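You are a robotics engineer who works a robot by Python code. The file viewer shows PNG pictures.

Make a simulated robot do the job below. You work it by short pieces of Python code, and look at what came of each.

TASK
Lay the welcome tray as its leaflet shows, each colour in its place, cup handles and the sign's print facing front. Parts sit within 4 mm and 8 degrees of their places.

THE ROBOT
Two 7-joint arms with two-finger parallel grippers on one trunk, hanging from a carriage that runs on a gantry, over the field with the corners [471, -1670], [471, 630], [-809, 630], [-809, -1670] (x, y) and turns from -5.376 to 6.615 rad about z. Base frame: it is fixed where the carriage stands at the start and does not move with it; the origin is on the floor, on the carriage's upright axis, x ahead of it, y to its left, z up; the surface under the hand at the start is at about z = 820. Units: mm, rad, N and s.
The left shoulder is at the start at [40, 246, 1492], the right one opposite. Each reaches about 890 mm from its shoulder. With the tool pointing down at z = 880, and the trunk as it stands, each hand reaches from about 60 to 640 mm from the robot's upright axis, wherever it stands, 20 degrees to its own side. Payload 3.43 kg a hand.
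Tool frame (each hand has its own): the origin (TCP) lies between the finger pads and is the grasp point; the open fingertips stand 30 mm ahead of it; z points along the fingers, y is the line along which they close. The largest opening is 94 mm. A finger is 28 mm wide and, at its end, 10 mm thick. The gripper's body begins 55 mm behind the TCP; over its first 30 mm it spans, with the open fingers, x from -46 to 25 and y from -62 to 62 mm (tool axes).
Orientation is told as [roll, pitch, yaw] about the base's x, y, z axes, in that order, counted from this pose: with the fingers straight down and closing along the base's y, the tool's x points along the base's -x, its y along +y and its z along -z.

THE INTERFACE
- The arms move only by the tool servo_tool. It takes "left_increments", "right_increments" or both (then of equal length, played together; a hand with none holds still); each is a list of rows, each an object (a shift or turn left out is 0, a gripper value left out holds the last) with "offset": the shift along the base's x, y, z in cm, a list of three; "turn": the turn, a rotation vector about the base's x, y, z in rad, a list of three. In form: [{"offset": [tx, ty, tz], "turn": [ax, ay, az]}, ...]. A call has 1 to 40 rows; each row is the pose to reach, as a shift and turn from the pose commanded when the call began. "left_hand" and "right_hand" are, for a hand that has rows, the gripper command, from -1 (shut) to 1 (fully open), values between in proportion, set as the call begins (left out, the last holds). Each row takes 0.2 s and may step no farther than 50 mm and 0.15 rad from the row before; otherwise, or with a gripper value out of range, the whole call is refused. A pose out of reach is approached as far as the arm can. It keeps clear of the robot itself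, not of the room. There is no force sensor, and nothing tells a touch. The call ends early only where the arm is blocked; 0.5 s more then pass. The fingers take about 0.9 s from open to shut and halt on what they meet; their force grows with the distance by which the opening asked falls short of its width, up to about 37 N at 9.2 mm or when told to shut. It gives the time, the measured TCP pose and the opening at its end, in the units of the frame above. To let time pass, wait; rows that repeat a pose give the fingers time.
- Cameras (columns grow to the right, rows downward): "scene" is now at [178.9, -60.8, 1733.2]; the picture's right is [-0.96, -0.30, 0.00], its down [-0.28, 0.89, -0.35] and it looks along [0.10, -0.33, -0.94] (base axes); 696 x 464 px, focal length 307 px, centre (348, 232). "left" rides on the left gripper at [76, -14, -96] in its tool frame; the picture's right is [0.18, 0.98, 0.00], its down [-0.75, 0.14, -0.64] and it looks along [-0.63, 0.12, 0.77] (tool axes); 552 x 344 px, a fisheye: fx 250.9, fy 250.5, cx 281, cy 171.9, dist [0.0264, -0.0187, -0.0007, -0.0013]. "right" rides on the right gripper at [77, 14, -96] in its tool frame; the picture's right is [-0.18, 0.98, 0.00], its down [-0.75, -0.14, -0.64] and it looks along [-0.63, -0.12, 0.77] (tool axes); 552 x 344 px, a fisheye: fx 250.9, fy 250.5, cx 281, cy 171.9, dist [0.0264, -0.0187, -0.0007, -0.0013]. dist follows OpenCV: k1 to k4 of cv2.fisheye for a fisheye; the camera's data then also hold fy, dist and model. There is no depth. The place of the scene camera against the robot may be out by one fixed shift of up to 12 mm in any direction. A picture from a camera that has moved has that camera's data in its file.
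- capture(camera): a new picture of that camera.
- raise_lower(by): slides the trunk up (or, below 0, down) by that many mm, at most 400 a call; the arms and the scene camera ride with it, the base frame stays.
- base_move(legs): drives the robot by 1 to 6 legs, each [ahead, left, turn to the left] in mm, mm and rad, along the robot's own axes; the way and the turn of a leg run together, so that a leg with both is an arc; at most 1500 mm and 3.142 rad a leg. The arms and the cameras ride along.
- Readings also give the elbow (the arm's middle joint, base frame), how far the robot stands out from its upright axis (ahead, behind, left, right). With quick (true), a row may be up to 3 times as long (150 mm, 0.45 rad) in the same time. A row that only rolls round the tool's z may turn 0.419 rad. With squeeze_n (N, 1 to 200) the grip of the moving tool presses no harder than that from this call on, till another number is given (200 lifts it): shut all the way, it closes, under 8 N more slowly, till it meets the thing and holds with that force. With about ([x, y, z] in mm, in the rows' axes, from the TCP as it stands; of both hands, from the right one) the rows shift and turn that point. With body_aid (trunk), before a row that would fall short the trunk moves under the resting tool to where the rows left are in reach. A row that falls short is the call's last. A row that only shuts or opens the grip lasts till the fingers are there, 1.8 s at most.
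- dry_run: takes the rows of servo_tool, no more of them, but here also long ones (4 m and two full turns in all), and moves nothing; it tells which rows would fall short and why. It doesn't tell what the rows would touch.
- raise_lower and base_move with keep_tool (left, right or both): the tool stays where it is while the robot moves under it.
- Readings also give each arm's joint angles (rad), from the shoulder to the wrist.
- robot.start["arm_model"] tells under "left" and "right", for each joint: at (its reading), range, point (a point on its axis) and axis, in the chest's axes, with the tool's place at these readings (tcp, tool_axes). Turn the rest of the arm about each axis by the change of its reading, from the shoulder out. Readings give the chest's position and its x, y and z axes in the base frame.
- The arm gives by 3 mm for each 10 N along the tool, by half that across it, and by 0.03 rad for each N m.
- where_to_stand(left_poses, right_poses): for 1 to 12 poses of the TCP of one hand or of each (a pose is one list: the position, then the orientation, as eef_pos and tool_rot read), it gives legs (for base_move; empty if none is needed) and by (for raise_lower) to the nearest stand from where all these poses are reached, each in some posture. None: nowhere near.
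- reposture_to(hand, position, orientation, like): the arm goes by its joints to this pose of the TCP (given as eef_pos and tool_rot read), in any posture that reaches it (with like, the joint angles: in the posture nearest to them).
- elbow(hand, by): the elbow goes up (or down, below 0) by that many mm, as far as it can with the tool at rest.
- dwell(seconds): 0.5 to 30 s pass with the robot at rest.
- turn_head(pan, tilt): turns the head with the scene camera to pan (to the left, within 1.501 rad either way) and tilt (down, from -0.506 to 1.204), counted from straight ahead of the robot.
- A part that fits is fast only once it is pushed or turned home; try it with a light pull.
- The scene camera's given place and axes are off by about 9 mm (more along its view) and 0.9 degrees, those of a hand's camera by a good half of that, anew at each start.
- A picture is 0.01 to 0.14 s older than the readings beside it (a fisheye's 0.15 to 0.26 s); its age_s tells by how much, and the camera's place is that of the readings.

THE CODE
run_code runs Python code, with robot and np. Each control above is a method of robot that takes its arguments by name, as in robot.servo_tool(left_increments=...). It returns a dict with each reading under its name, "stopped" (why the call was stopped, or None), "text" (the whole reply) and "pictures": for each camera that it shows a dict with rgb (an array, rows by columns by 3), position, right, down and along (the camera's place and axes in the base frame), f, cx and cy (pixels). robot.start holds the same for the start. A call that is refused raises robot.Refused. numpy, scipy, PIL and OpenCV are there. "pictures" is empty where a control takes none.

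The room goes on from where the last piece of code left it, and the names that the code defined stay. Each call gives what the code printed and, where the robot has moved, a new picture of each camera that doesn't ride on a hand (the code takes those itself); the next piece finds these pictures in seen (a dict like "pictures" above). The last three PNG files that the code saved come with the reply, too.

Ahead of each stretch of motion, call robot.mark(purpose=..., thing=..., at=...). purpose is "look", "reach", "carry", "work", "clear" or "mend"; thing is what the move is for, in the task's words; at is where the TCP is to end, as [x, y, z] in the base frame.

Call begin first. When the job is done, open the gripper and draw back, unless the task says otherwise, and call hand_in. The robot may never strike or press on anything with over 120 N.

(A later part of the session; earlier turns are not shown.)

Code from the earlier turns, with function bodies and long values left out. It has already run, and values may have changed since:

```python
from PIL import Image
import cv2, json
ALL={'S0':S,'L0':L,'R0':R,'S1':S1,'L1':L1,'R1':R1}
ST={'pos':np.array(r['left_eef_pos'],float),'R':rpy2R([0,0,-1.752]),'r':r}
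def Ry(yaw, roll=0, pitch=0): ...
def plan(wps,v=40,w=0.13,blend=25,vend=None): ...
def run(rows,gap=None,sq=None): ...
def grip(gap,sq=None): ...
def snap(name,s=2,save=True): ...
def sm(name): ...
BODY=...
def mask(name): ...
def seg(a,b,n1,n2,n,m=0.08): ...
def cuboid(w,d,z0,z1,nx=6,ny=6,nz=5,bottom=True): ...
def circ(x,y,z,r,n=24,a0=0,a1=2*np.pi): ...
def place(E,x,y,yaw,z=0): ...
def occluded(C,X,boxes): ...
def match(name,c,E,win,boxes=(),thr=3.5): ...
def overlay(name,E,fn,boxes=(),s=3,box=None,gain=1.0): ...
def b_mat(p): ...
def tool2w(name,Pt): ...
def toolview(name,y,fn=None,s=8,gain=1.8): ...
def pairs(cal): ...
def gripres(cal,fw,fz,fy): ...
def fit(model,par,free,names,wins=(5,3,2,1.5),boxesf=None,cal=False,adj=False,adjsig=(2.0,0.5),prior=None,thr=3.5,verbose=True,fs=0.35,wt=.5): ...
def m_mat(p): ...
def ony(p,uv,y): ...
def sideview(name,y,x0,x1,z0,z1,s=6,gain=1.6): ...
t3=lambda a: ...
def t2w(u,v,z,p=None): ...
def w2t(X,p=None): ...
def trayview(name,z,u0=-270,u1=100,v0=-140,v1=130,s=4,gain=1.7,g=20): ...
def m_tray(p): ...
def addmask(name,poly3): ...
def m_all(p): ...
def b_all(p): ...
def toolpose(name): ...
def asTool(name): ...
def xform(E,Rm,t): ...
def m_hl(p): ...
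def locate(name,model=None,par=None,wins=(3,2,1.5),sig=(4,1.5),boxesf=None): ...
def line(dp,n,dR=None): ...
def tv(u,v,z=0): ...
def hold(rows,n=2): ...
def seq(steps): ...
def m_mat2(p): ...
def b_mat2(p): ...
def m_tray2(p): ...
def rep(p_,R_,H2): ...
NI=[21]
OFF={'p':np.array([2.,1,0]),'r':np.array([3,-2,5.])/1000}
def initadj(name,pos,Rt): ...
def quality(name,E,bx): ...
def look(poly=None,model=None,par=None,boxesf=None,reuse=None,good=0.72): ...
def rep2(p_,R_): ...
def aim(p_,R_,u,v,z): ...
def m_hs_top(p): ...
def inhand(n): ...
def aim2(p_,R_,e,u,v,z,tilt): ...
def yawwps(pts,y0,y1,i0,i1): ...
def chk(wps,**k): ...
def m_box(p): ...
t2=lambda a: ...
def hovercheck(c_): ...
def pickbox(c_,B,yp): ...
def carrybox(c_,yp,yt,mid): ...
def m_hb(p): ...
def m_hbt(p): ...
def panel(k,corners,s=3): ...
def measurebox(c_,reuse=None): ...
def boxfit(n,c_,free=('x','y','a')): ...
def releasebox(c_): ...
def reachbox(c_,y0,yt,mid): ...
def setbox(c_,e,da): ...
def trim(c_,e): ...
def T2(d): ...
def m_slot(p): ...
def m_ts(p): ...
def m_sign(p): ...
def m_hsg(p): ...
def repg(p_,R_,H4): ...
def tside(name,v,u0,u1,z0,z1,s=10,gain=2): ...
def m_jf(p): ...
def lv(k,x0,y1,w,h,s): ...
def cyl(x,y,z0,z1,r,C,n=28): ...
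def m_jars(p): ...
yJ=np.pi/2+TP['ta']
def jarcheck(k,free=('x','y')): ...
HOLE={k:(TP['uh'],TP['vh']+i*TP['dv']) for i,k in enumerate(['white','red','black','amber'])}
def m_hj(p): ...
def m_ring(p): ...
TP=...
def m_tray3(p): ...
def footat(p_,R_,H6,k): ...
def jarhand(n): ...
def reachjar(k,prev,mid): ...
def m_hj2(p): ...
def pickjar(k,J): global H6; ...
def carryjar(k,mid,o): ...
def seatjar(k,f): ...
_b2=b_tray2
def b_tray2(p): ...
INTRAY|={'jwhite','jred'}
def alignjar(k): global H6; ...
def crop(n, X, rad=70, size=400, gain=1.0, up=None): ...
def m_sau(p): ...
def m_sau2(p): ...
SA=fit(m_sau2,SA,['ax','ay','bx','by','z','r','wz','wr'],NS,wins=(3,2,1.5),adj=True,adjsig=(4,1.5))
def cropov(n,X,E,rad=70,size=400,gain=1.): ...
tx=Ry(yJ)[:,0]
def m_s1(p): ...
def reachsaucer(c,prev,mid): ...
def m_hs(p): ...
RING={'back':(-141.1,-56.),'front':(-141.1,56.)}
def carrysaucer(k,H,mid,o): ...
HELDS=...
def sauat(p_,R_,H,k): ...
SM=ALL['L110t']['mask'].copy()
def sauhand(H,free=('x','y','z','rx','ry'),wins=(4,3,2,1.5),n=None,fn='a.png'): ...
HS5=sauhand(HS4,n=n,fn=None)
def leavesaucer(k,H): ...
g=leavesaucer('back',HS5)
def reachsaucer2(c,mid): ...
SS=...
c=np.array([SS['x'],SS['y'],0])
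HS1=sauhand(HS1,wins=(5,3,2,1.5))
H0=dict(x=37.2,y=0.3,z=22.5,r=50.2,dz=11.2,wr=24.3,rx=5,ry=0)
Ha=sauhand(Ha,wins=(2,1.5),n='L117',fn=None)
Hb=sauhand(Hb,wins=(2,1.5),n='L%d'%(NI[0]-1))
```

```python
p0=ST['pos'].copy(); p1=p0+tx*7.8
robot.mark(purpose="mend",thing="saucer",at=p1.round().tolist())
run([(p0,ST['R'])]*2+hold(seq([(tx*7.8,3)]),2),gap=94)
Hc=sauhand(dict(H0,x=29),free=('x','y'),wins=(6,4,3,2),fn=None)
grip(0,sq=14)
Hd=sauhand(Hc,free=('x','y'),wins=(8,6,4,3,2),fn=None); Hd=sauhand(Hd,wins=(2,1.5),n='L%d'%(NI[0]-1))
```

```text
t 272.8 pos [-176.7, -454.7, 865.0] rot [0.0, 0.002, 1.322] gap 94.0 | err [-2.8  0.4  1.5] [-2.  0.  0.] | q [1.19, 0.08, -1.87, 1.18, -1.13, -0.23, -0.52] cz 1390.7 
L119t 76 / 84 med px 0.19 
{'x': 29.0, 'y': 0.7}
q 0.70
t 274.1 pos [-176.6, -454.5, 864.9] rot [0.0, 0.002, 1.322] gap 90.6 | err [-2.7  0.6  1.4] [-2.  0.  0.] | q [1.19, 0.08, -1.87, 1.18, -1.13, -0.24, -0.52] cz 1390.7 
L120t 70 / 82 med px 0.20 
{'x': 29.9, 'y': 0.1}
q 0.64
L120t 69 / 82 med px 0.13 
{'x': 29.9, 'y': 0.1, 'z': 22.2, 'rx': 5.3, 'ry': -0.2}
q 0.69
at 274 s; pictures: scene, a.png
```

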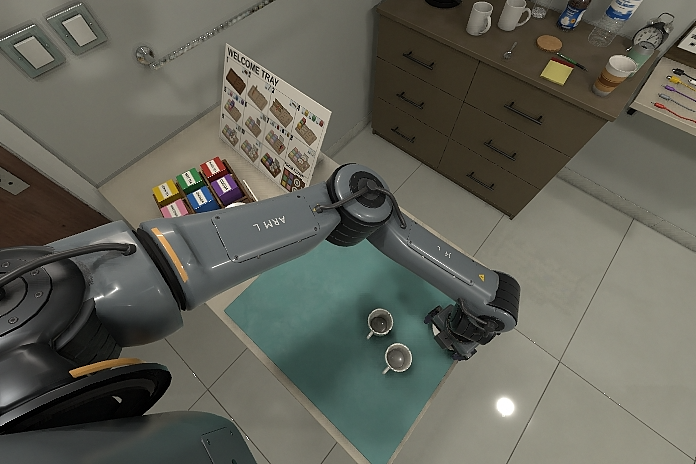

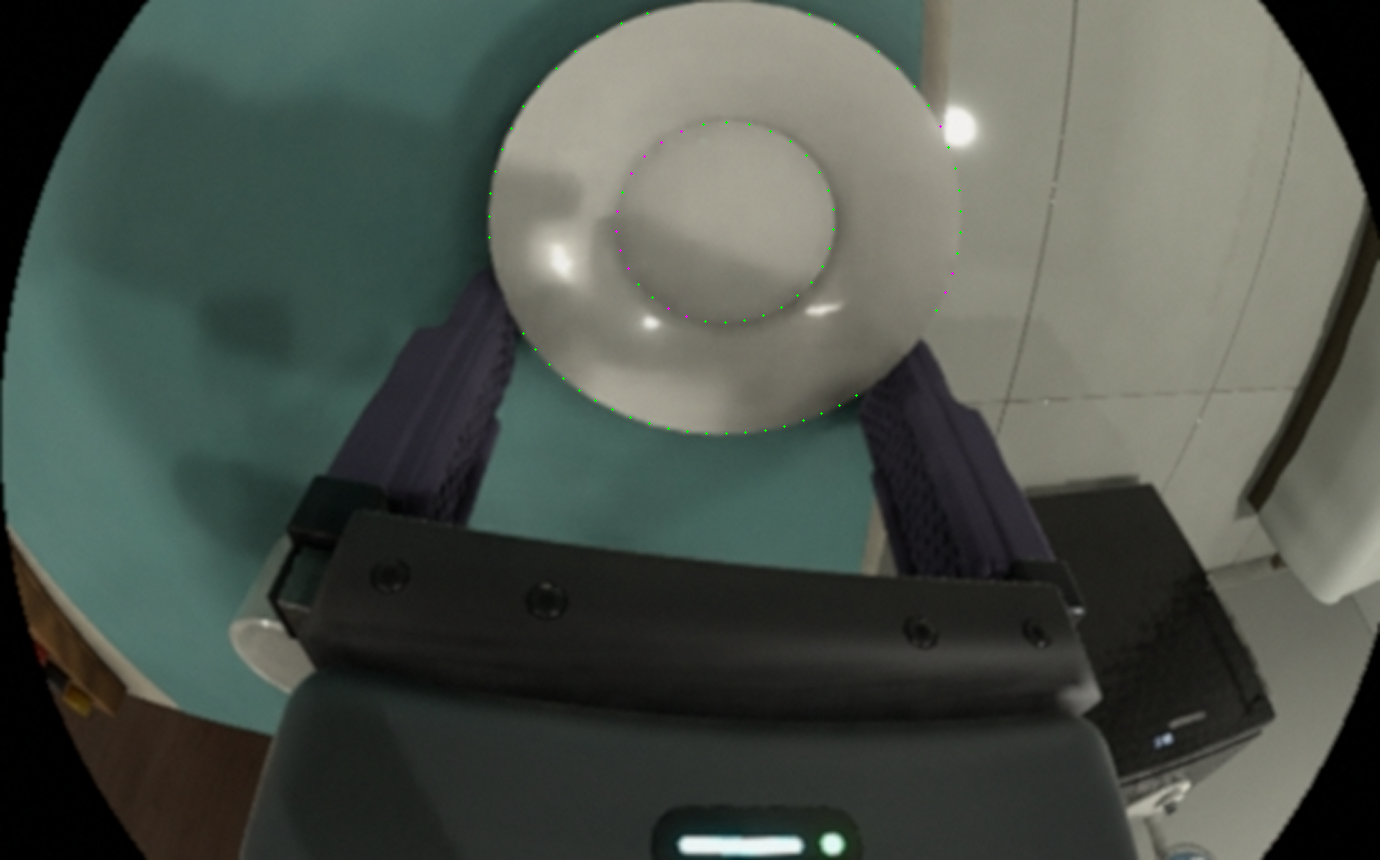

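```python
robot.mark(purpose="carry",thing="saucer",at=(t2w(-141.1,56,886)-tx*30).round().tolist())
run(hold(seq([([0,0,3],1),([8,0,6],2),([14,0,2],2)]),3))
He=sauhand(Hd,wins=(6,4,3,2,1.5))
```

```text
t 276.2 pos [-154.7, -454.4, 873.6] rot [0.001, 0.004, 1.322] gap 81.5 | err [-2.8  0.7 -0.9] [-4.  2.  0.] | q [1.21, 0.16, -1.86, 1.29, -1.14, -0.26, -0.51] cz 1390.7 
L121t 45 / 80 med px 0.27 
{'x': 38.2, 'y': 1.3, 'z': 22.9, 'rx': 142.3, 'ry': -103.0}
q 0.32
at 276 s; pictures: scene, a.png
```

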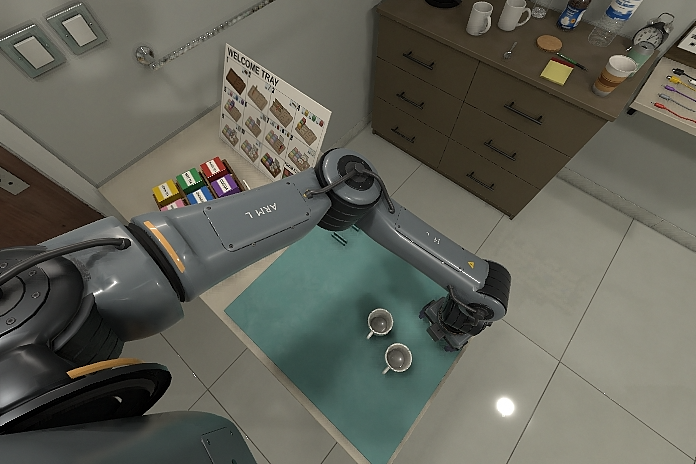

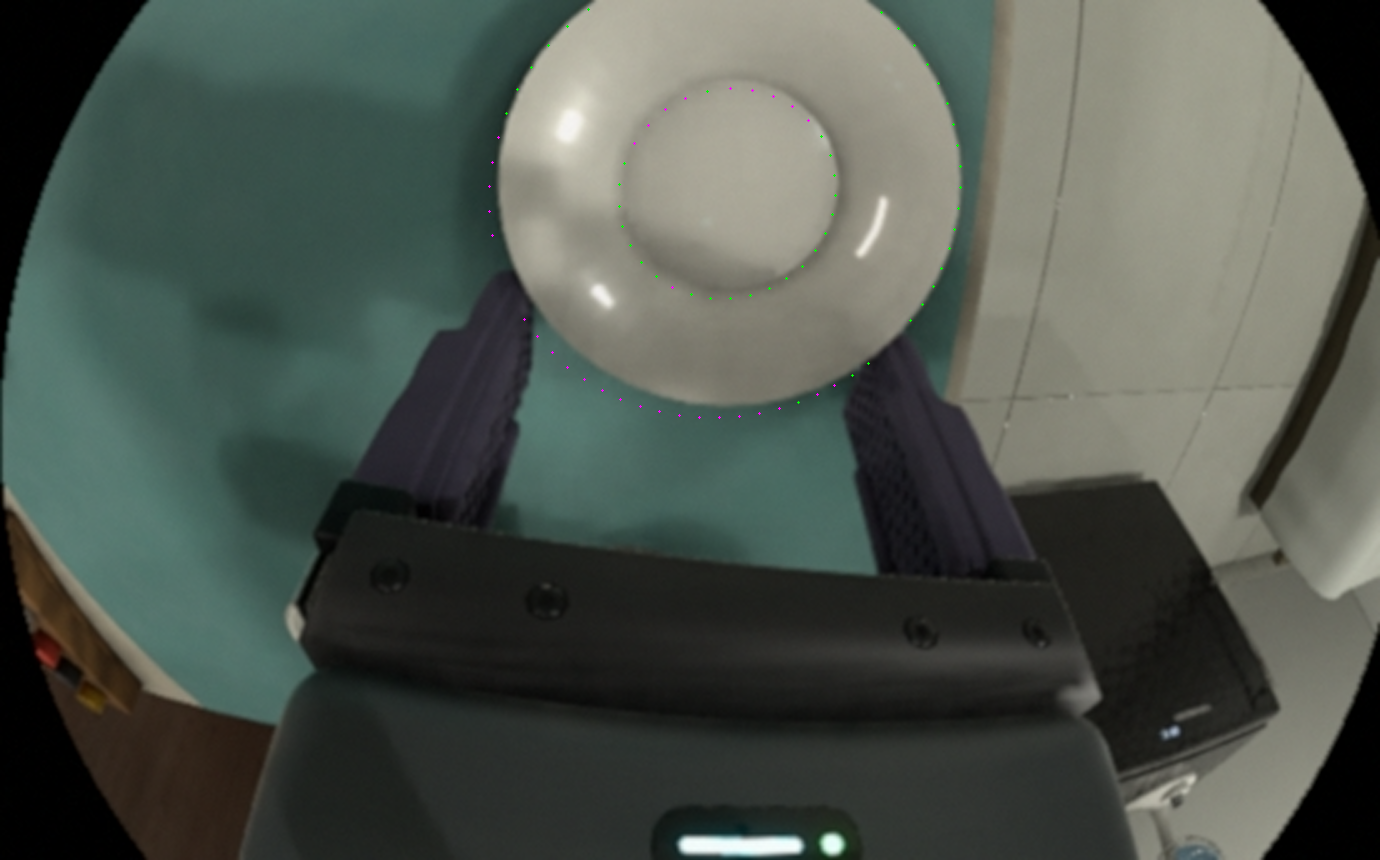

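```python
best=None
for x,z,rx,ry in [(39,25,0,0),(39,26,100,0),(39,26,100,-100),(39,26,-100,-100),(39,27,0,-150),(39,25,150,50)]:
    t=asTool('L121'); ALL[t]['mask']=SM.copy()
    H=fit(m_hs,dict(H0,x=x,z=z,rx=rx,ry=ry),['x','y'],[t],wins=(8,6,4),verbose=False,fs=1.5)
    H=fit(m_hs,H,['x','y','z','rx','ry'],[t],wins=(4,3,2,1.5),verbose=False); q=quality(t,m_hs(H),())
    print(round(q,2),{k:round(float(v),1) for k,v in H.items()})
    if best is None or q>best[0]: best=(q,H)
He=best[1]; overlay(t,m_hs(He),'a.png',s=2.5)
```

```text
0.76 {'x': 39.8, 'y': 0.1, 'z': 28.7, 'r': 50.2, 'dz': 11.2, 'wr': 24.3, 'rx': -1.0, 'ry': -164.8}
0.76 {'x': 39.8, 'y': 0.1, 'z': 28.7, 'r': 50.2, 'dz': 11.2, 'wr': 24.3, 'rx': -1.0, 'ry': -164.8}
0.76 {'x': 39.8, 'y': 0.1, 'z': 28.7, 'r': 50.2, 'dz': 11.2, 'wr': 24.3, 'rx': -1.0, 'ry': -164.8}
0.76 {'x': 39.8, 'y': 0.1, 'z': 28.7, 'r': 50.2, 'dz': 11.2, 'wr': 24.3, 'rx': -1.0, 'ry': -164.8}
0.76 {'x': 39.8, 'y': 0.1, 'z': 28.7, 'r': 50.2, 'dz': 11.2, 'wr': 24.3, 'rx': -1.0, 'ry': -164.8}
0.76 {'x': 39.8, 'y': 0.1, 'z': 28.7, 'r': 50.2, 'dz': 11.2, 'wr': 24.3, 'rx': -1.1, 'ry': -164.8}
at 276 s; pictures: a.png
```

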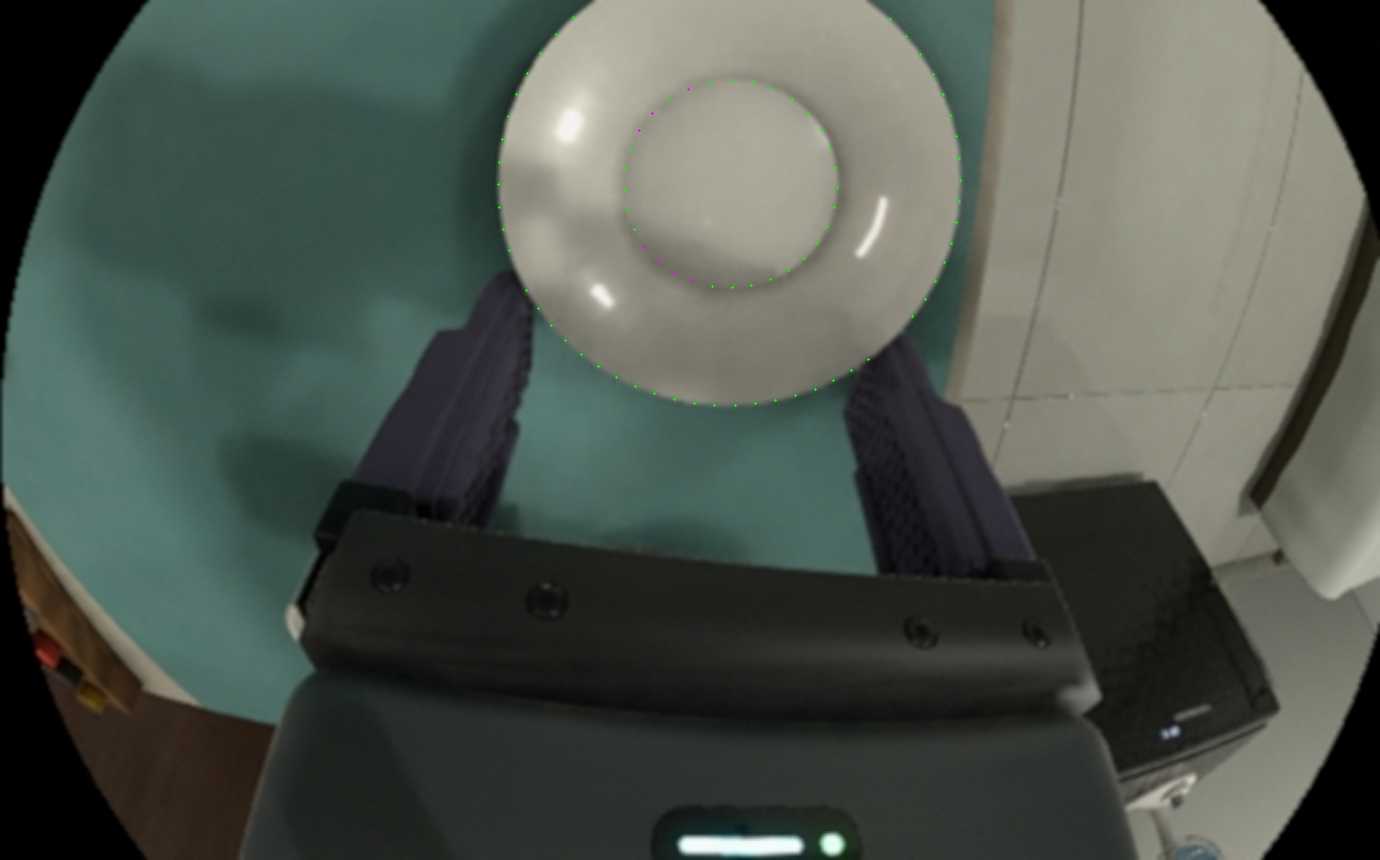

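```python
robot.mark(purpose="mend",thing="saucer",at=(ST['pos']+[0,0,-10]).round().tolist())
run(hold(seq([([0,0,-10],3)]),1))
grip(94)
Hf=sauhand(dict(H0,x=40),free=('x','y'),wins=(8,6,4,3,2),fn=None); Hf=sauhand(Hf,wins=(2,1.5),n='L%d'%(NI[0]-1))
```

```text
t 277.5 pos [-153.6, -454.4, 864.8] rot [0.001, 0.004, 1.322] gap 77.9 | err [-1.7  0.7  0.3] [-4.  2.  0.] | q [1.19, 0.15, -1.87, 1.26, -1.12, -0.26, -0.52] cz 1390.8 
t 278.5 pos [-153.1, -454.1, 864.5] rot [0.001, 0.004, 1.322] gap 94.1 | err [-1.2  1.   0. ] [-4.  2.  0.] | q [1.19, 0.14, -1.87, 1.26, -1.12, -0.26, -0.52] cz 1390.7 
L122t 70 / 78 med px 0.22 
{'x': 43.1, 'y': 0.1}
q 0.68
L122t 69 / 78 med px 0.11 
{'x': 43.0, 'y': 0.0, 'z': 22.9, 'rx': -0.0, 'ry': -2.9}
q 0.77
at 279 s; pictures: scene, a.png
```

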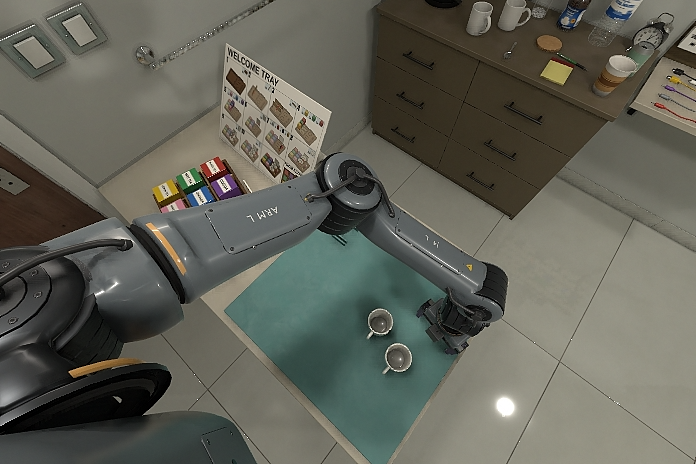

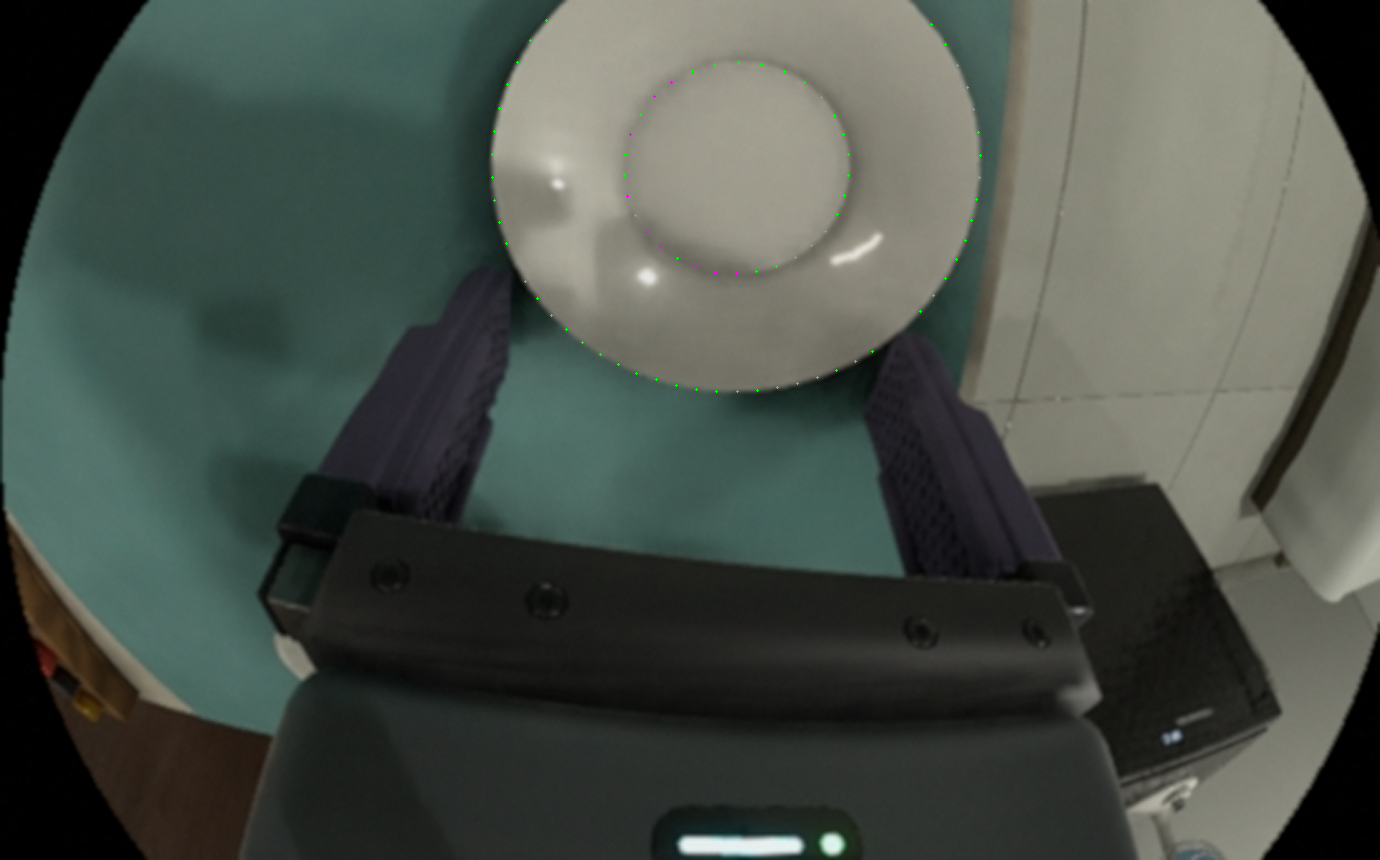

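```python
c=ST['pos']+ST['R']@[Hf['x'],Hf['y']-.1,0]; c[2]=0
yB=yJ+0.222
def arc(s,x): 
    R_=Ry(yJ+(yB-yJ)*s); return (c-R_[:,0]*x+[0,0,863.8],R_)
rows=[arc(.2,42),arc(.55,39.5),arc(.87,35.5),arc(1,31.5),arc(1,28.8)]
robot.mark(purpose="mend",thing="saucer",at=rows[-1][0].round().tolist())
run(hold(rows,2))
Hc=sauhand(dict(H0,x=29),free=('x','y'),wins=(6,4,3,2),fn=None)
grip(0,sq=14)
Hd=sauhand(Hc,free=('x','y'),wins=(8,6,4,3,2),fn=None); Hd=sauhand(Hd,wins=(2,1.5),n='L%d'%(NI[0]-1))
```

```text
t 280.0 pos [-163.4, -466.8, 863.8] rot [0.003, 0.003, 1.54] gap 94.1 | err [-1.8  1.2  0. ] [-3.  3. -4.] | q [1.17, 0.11, -1.82, 1.17, -1.14, -0.26, -0.37] cz 1390.7 
L123t 79 / 87 med px 0.21 
{'x': 28.5, 'y': 0.8}
q 0.68
t 281.3 pos [-163.2, -466.9, 863.8] rot [0.003, 0.003, 1.54] gap 92.1 | err [-1.6  1.1  0. ] [-3.  3. -4.] | q [1.17, 0.12, -1.82, 1.17, -1.14, -0.26, -0.37] cz 1390.7 
L124t 79 / 87 med px 0.15 
{'x': 28.4, 'y': 0.1}
q 0.73
L124t 77 / 87 med px 0.11 
{'x': 28.4, 'y': 0.1, 'z': 22.3, 'rx': 6.3, 'ry': 0.4}
q 0.75
at 281 s; pictures: scene, a.png
```

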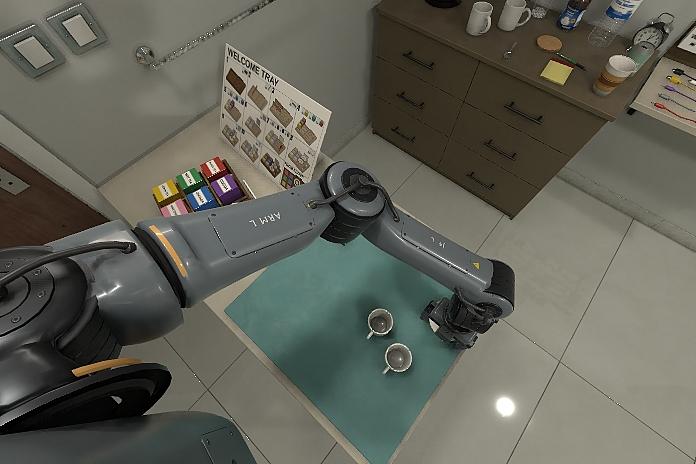

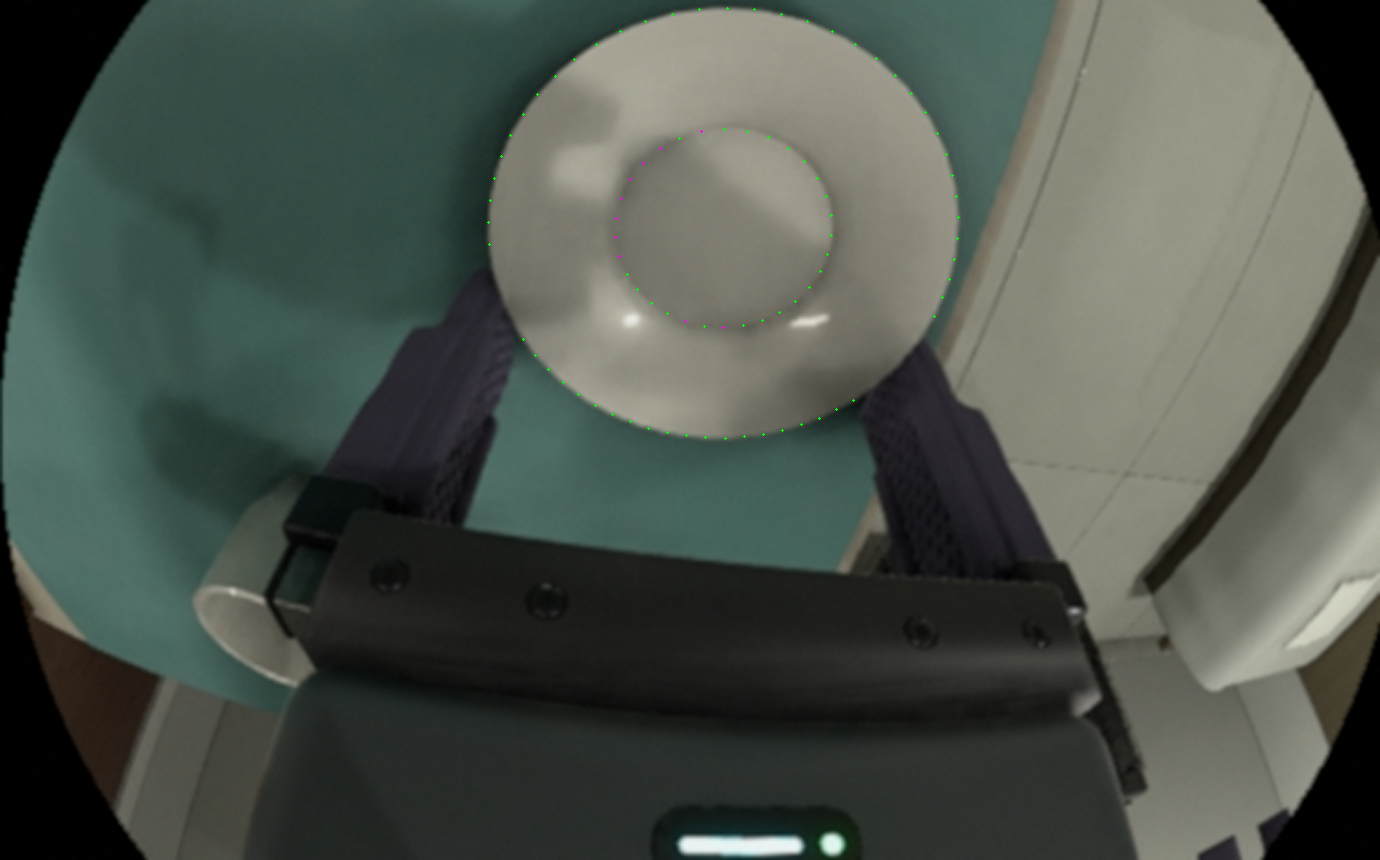

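```python
robot.mark(purpose="carry",thing="saucer",at=(t2w(-141.1,56,886)-tx*28.4).round().tolist())
run(hold(seq([([0,0,3],1),([5,0,7],2),([9,0,2],2)]),3))
He=sauhand(Hd,wins=(6,4,3,2,1.5))
```

```text
t 283.6 pos [-149.7, -468.2, 876.1] rot [0.004, -0.003, 1.539] gap 92.1 | err [-2.1 -0.2  0.3] [ 3.  4. -5.] | q [1.18, 0.17, -1.8, 1.25, -1.17, -0.26, -0.35] cz 1390.7 
L125t 77 / 87 med px 0.12 
{'x': 28.4, 'y': 0.1, 'z': 22.4, 'rx': 5.9, 'ry': -0.7}
q 0.76
at 284 s; pictures: scene, a.png
```

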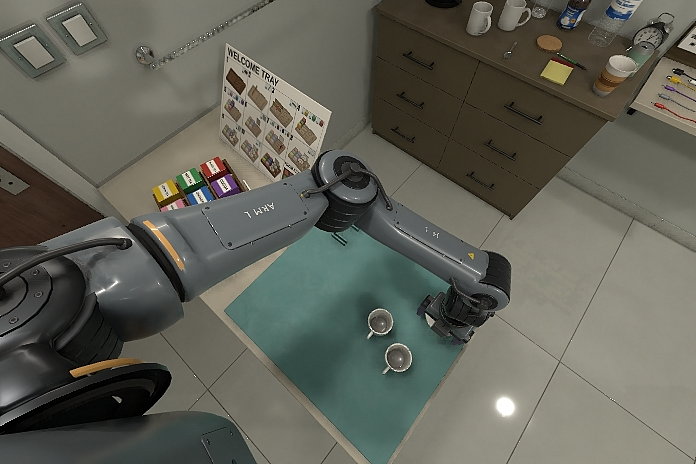

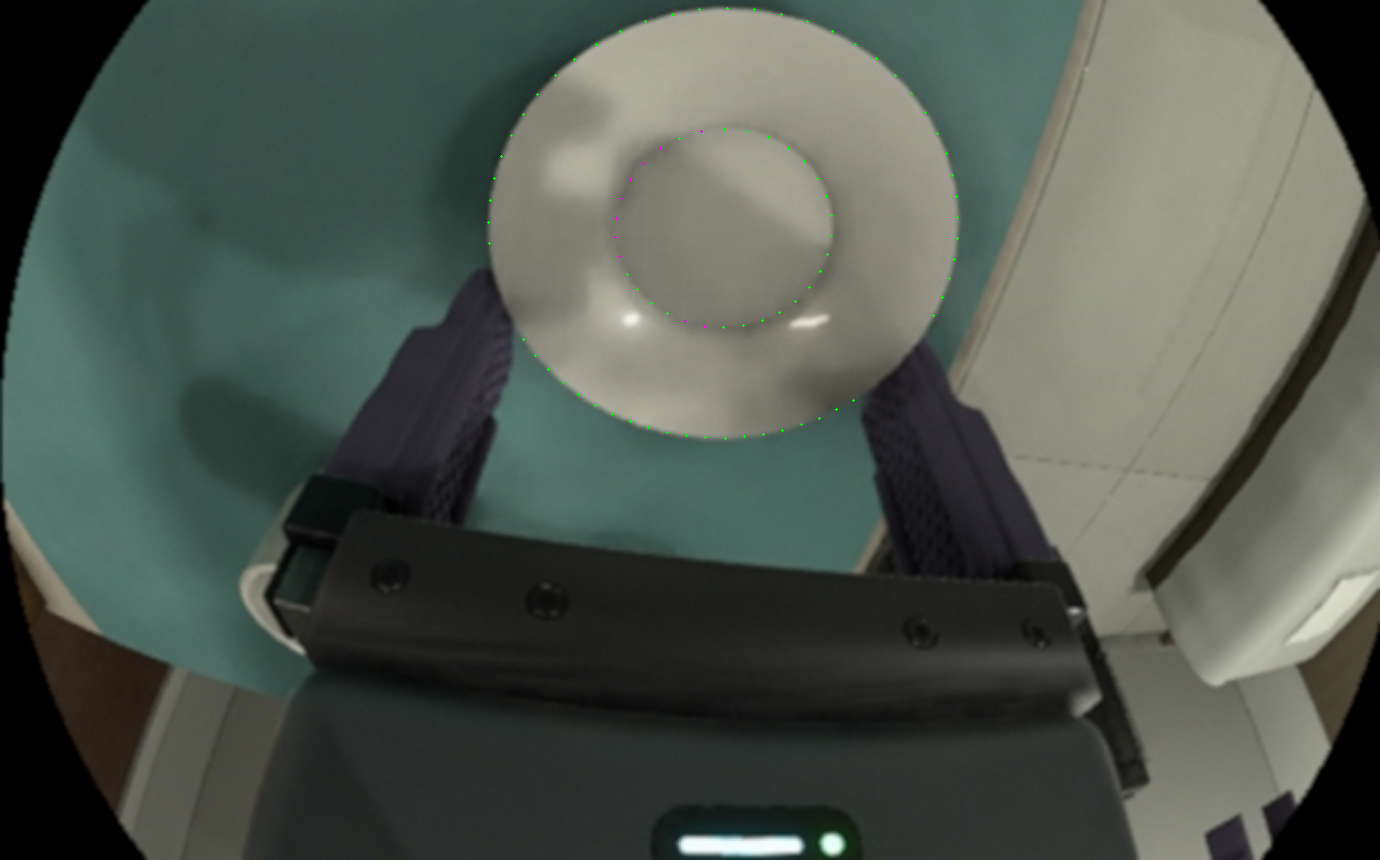

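```python
o=np.array([-.8,-1.2,0]); tg=t2w(*RING['front'],0)-o-Ry(yJ)@[He['x'],He['y'],0]
wp=[([-100,-467,898],Ry(yB-.03),22),([30,-452,912],Ry(yB-.11),34),(tg+tv(-125,-25,926),Ry(yJ),38),(tg+tv(-8,0,923),Ry(yJ),30),(tg+[0,0,896],Ry(yJ),15)]
assert chk(wp); run(hold(plan(wp),2)); OFF['p']=o.copy(); OFF['r']=np.array([0,0,-.003])
HS3=sauhand(He,wins=(6,4,3,2,1.5),fn=None)
INTRAY.add('sback')
_b3=b_tray2
def b_tray2(p):
    B=_b3(p)
    for k in RING:
        if 's'+k in INTRAY: B.append((*t2w(*RING[k],0,p)[:2],p['ta'],100,100,848,864))
    return B
n,p_,R_=look(HELDS,m_tray3,reuse='L%d'%(NI[0]-1),good=.7); g=sauat(p_,R_,HS3,'front')
overlay(n,m_tray3(TP),'b.png',b_tray2(TP),s=2.5,gain=1.5)
```

```text
t 289.3 pos [488.7, -199.9, 896.7] rot [-0.002, -0.003, 1.323] gap 92.1 | err [-1.5 -0.   0.7] [ 2. -3.  1.] | q [1.1, 1.91, -2.2, 1.81, -0.5, -0.06, -1.83] cz 1391.2 
L126t 78 / 87 med px 0.17 
{'x': 28.4, 'y': 0.1, 'z': 22.2, 'rx': 7.2, 'ry': 3.2}
q 0.70
L126 q 0.75 tool [ 489.2 -200.2  896.5] rp [-4.8 -1.8] yaw 1.3225 | -cmd [-1.  -0.4  0.5] [ 0.6 -5.1  0.7]
rim centre uv [-141.3   56.8] z 874.3 foot 859.2 off [-0.2  0.8]
at 289 s; pictures: scene, b.png
```

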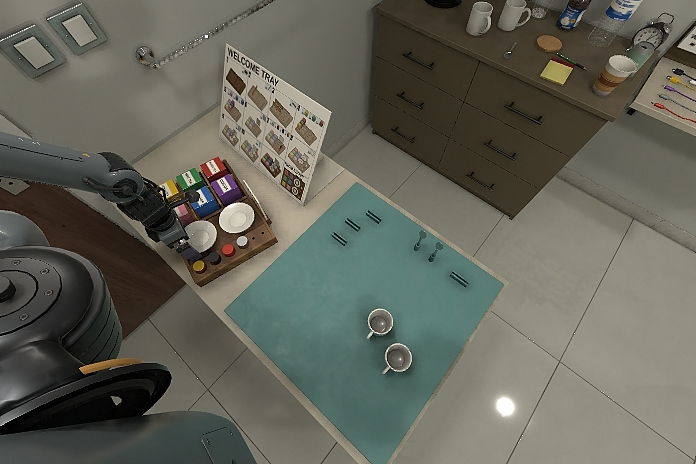

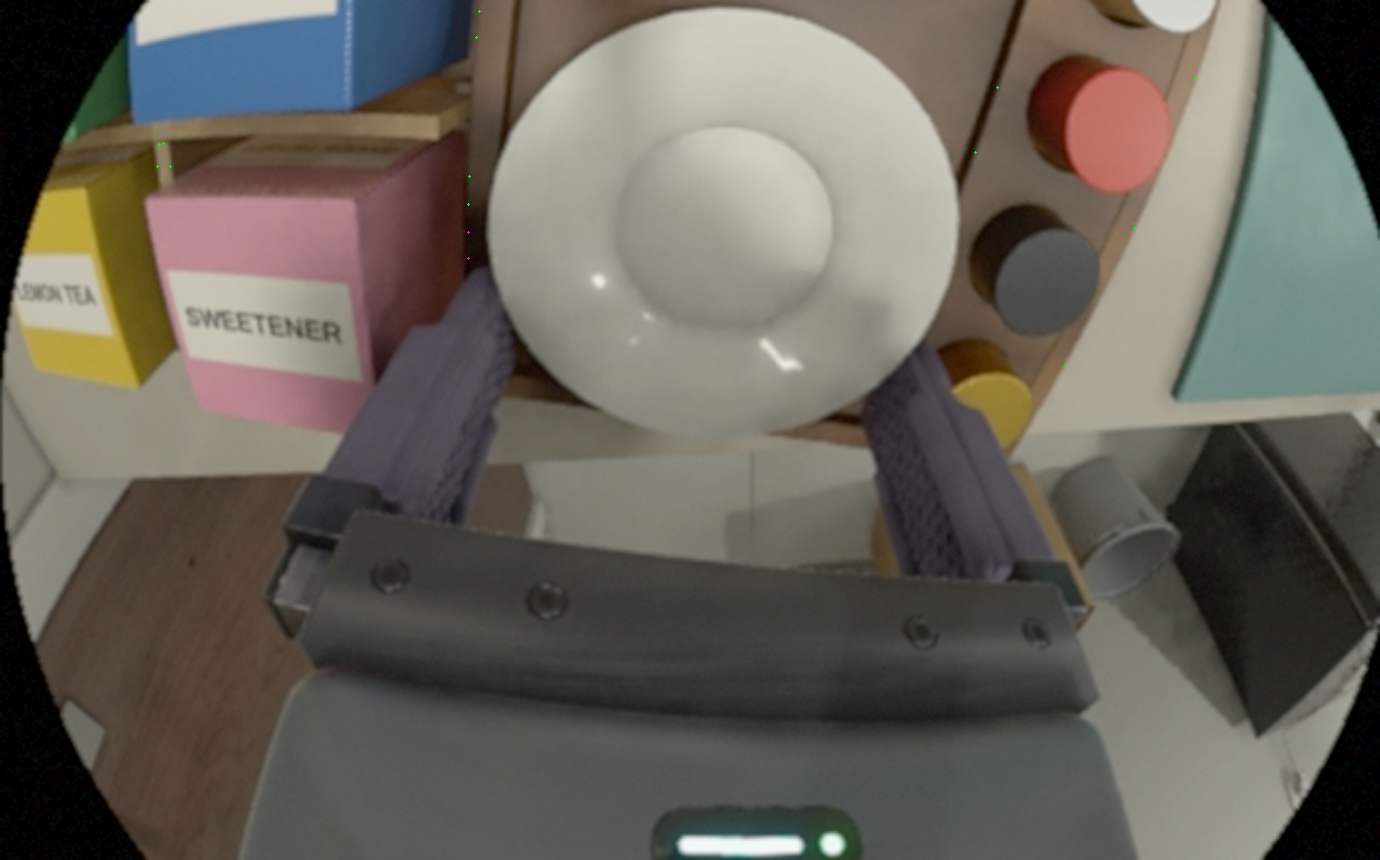

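```python
def m_tray4(p):
    E=[m_tray3(p)]
    for k in HOLE: E.append(circ(*t2w(*HOLE[k],868.2,p),15.2,16))
    return np.vstack(E)
def b_tray4(p):
    B=_b2(p)
    for k in HOLE: B.append((*t2w(*HOLE[k],0,p)[:2],p['ta'],28,28,845,866))
    for k in RING:
        if 's'+k in INTRAY: B.append((*t2w(*RING[k],0,p)[:2],p['ta'],90,90,848,862))
    return B
def smask(n):
    m=np.zeros((344,552),np.uint8); cv2.circle(m,(276,172),268,1,-1); cv2.fillPoly(m,[BODY],0)
    cv2.fillPoly(m,[(np.array([[480,260],[520,320],[500,420],[470,530],[270,600],[290,480],[400,320]])/2.5).astype(np.int32)],0)
    cv2.fillPoly(m,[(np.array([[925,335],[1000,410],[1095,600],[890,590],[855,400]])/2.5).astype(np.int32)],0)
    cv2.ellipse(m,(290,88),(97,90),0,0,360,0,-1); m[:3]=0; ALL[n]['mask']=m
smask('L126')
n,p_,R_=look(None,m_tray4,boxesf=b_tray4,reuse='L126',good=.7); g=sauat(p_,R_,HS3,'front')
overlay(n,m_tray4(TP),'b.png',b_tray4(TP),s=2.5,gain=1.3)
```

```text
L126 q 0.53 tool [ 488.3 -199.9  895.2] rp [-2.8 -5.7] yaw 1.3244 | -cmd [-1.9 -0.  -0.8] [ 4.8 -4.1  2.6]
rim centre uv [-142.3   57. ] z 872.9 foot 857.8 off [-1.2  1. ]
at 289 s; pictures: b.png
```

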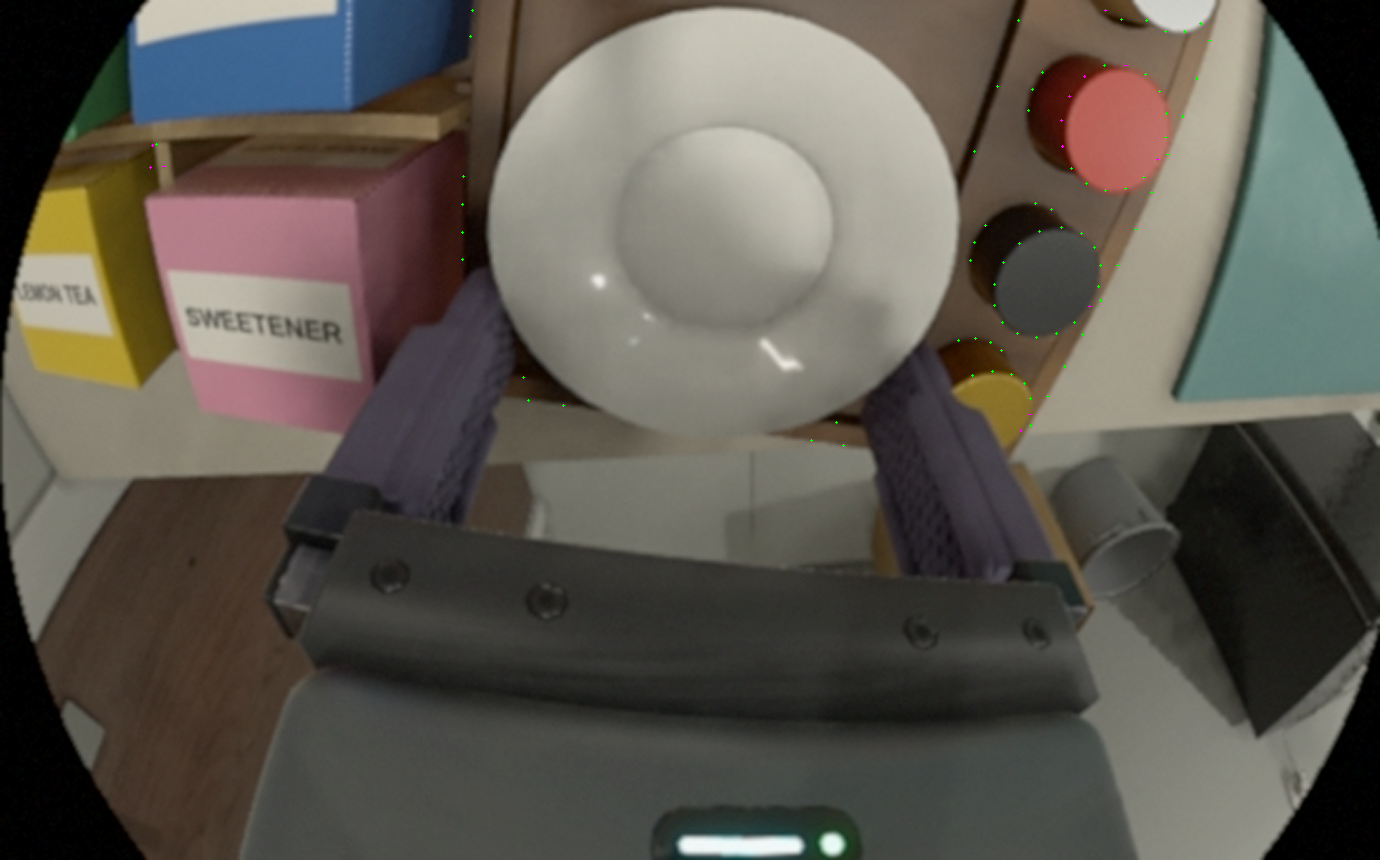

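```python
run(hold(seq([(tv(.3,-.6,-7),2),([0,0,-5],2)]),2))
n='L%d'%NI[0]; NI[0]+=1; snap(n,save=False); smask(n); OFF['p']=np.array([-.5,-1,1.]); OFF['r']=np.zeros(3)
n,p_,R_=look(None,m_tray3,reuse=n,good=.72); HS4=sauhand(HS3,n=n,fn=None); g=sauat(p_,R_,HS4,'front')
overlay(n,m_tray3(TP),'b.png',b_tray2(TP),s=2.5,gain=1.3)
```

```text
t 291.2 pos [488.2, -200.2, 886.2] rot [-0.001, 0.001, 1.322] gap 92.1 | err [-2.1  0.3  2.2] [-1. -1.  0.] | q [1.1, 1.88, -2.23, 1.78, -0.46, -0.05, -1.82] cz 1389.8 
L127 q 0.82 tool [ 488.  -201.3  885.4] rp [-3.2  1. ] yaw 1.3250 | -cmd [-2.3 -0.8  1.4] [-1.8 -2.8  3.2]
L127t 83 / 87 med px 0.12 
{'x': 28.4, 'y': 0.1, 'z': 22.1, 'rx': 7.5, 'ry': 2.7}
q 0.76
rim centre uv [-142.2   55.4] z 863.4 foot 848.3 off [-1.1 -0.6]
at 291 s; pictures: scene, b.png
```

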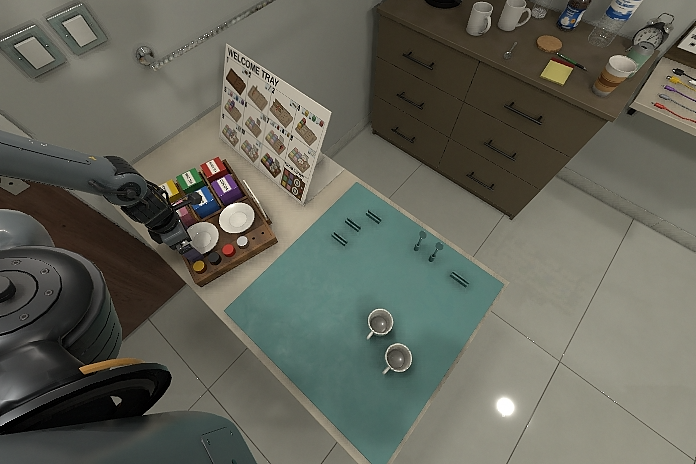

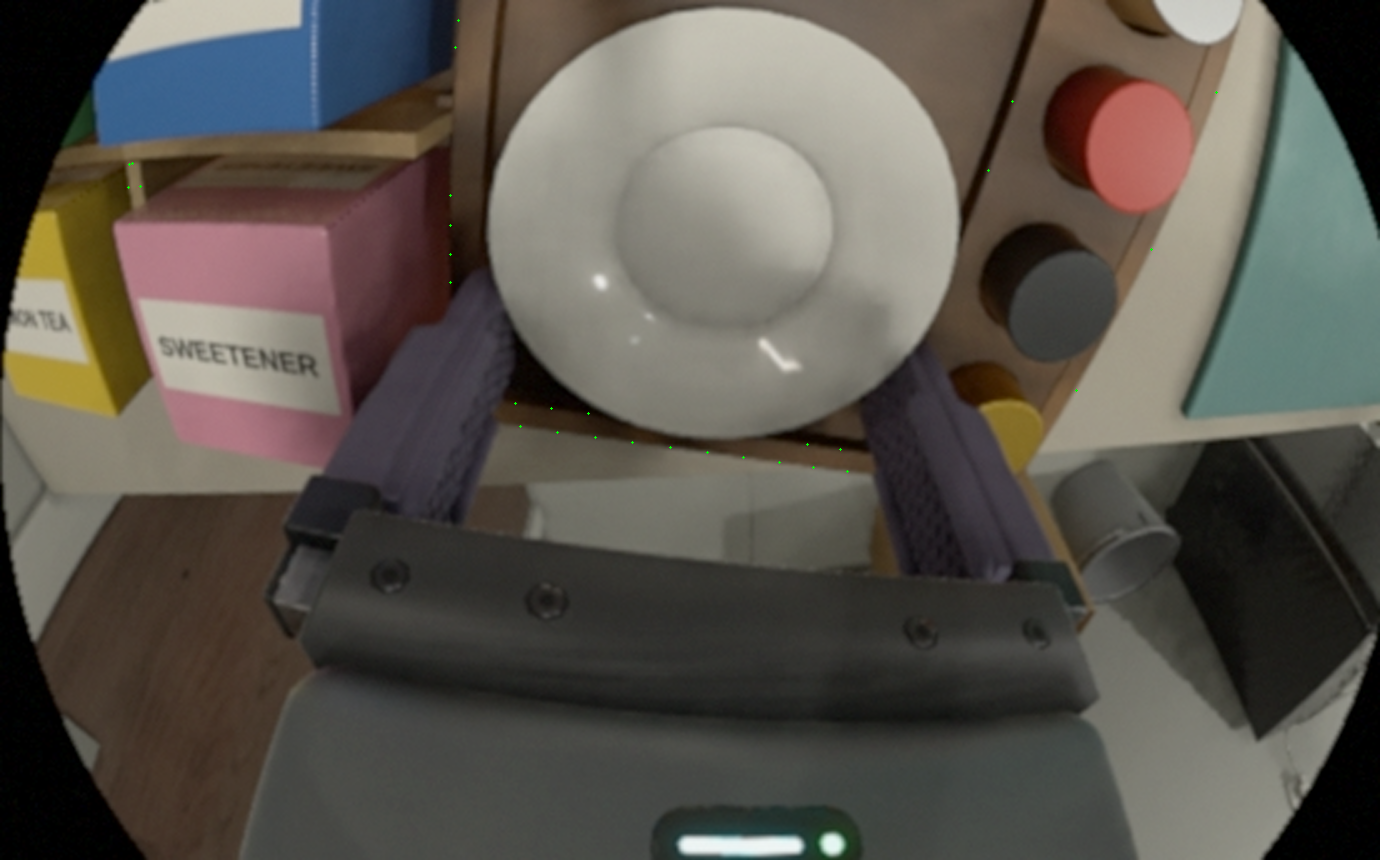

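```python
def m_cups(p): return np.vstack([circ(p[k+'x'],p[k+'y'],p['z'],r,36) for k in 'ab' for r in (p['r'],p['ri'])])
CU=dict(ax=-41,ay=-377,bx=-124,by=-338,z=880,r=30,ri=27)
NS=['L2','L47','L49','L53','L75','L76']
def m_cups0(p): return np.vstack([circ(p[k+'x'],p[k+'y'],p['z'],p['r'],36) for k in 'ab'])
CU=fit(m_cups0,CU,['ax','ay','bx','by','z'],NS,wins=(6,4,3),fs=1.5)
CU=fit(m_cups,CU,['ax','ay','bx','by','z','r','ri'],NS,wins=(2,1.5,1.2))
E=m_cups(CU); Ac=[CU['ax'],CU['ay'],868];Bc=[CU['bx'],CU['by'],868]
ims=[cropov(n,X,E,rad=60) for n,X in [('L2',Ac),('L2',Bc),('L49',Ac),('L49',Bc),('L47',Ac),('L47',Bc),('L53',Ac),('L53',Bc),('L75',Ac),('L75',Bc),('L76',Ac),('L76',Bc)]]
Image.fromarray(np.vstack([np.hstack(ims[i:i+4]) for i in (0,4,8)])).save('a.png')
```

```text
L2 72 / 72 med px 0.71 [ 1.   0.7 -0.2  0.  -0.6 -0.4]
L47 72 / 72 med px 0.70 [-0.3 -1.2  2.4  0.6 -0.5 -0. ]
L49 70 / 72 med px 0.74 [ 1.  -2.8  2.4  0.9 -0.4 -0.5]
L53 72 / 72 med px 0.52 [-1.  -2.   0.9 -0.1 -1.4 -0.4]
L75 66 / 66 med px 0.38 [-1.8 -0.6  1.9  0.9 -0.7  0.6]
L76 36 / 36 med px 0.67 [ 1.4  0.1 -0.  -0.4  1.   0.6]
{'ax': -39.8, 'ay': -375.5, 'bx': -122.1, 'by': -338.5, 'z': 879.4}
L2 144 / 144 med px 0.19 [ 1.   0.7 -0.2  0.  -0.6 -0.4]
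L47 142 / 144 med px 0.22 [-0.3 -1.2  2.4  0.6 -0.5 -0. ]
L49 133 / 144 med px 0.36 [ 1.  -2.8  2.4  0.9 -0.4 -0.5]
L53 139 / 144 med px 0.36 [-1.  -2.   0.9 -0.1 -1.4 -0.4]
L75 140 / 140 med px 0.16 [-1.8 -0.6  1.9  0.9 -0.7  0.6]
L76 72 / 72 med px 0.17 [ 1.4  0.1 -0.  -0.4  1.   0.6]
{'ax': -39.6, 'ay': -375.6, 'bx': -119.3, 'by': -339.7, 'z': 879.7, 'r': 30.3, 'ri': 26.2}
at 291 s; pictures: a.png
```

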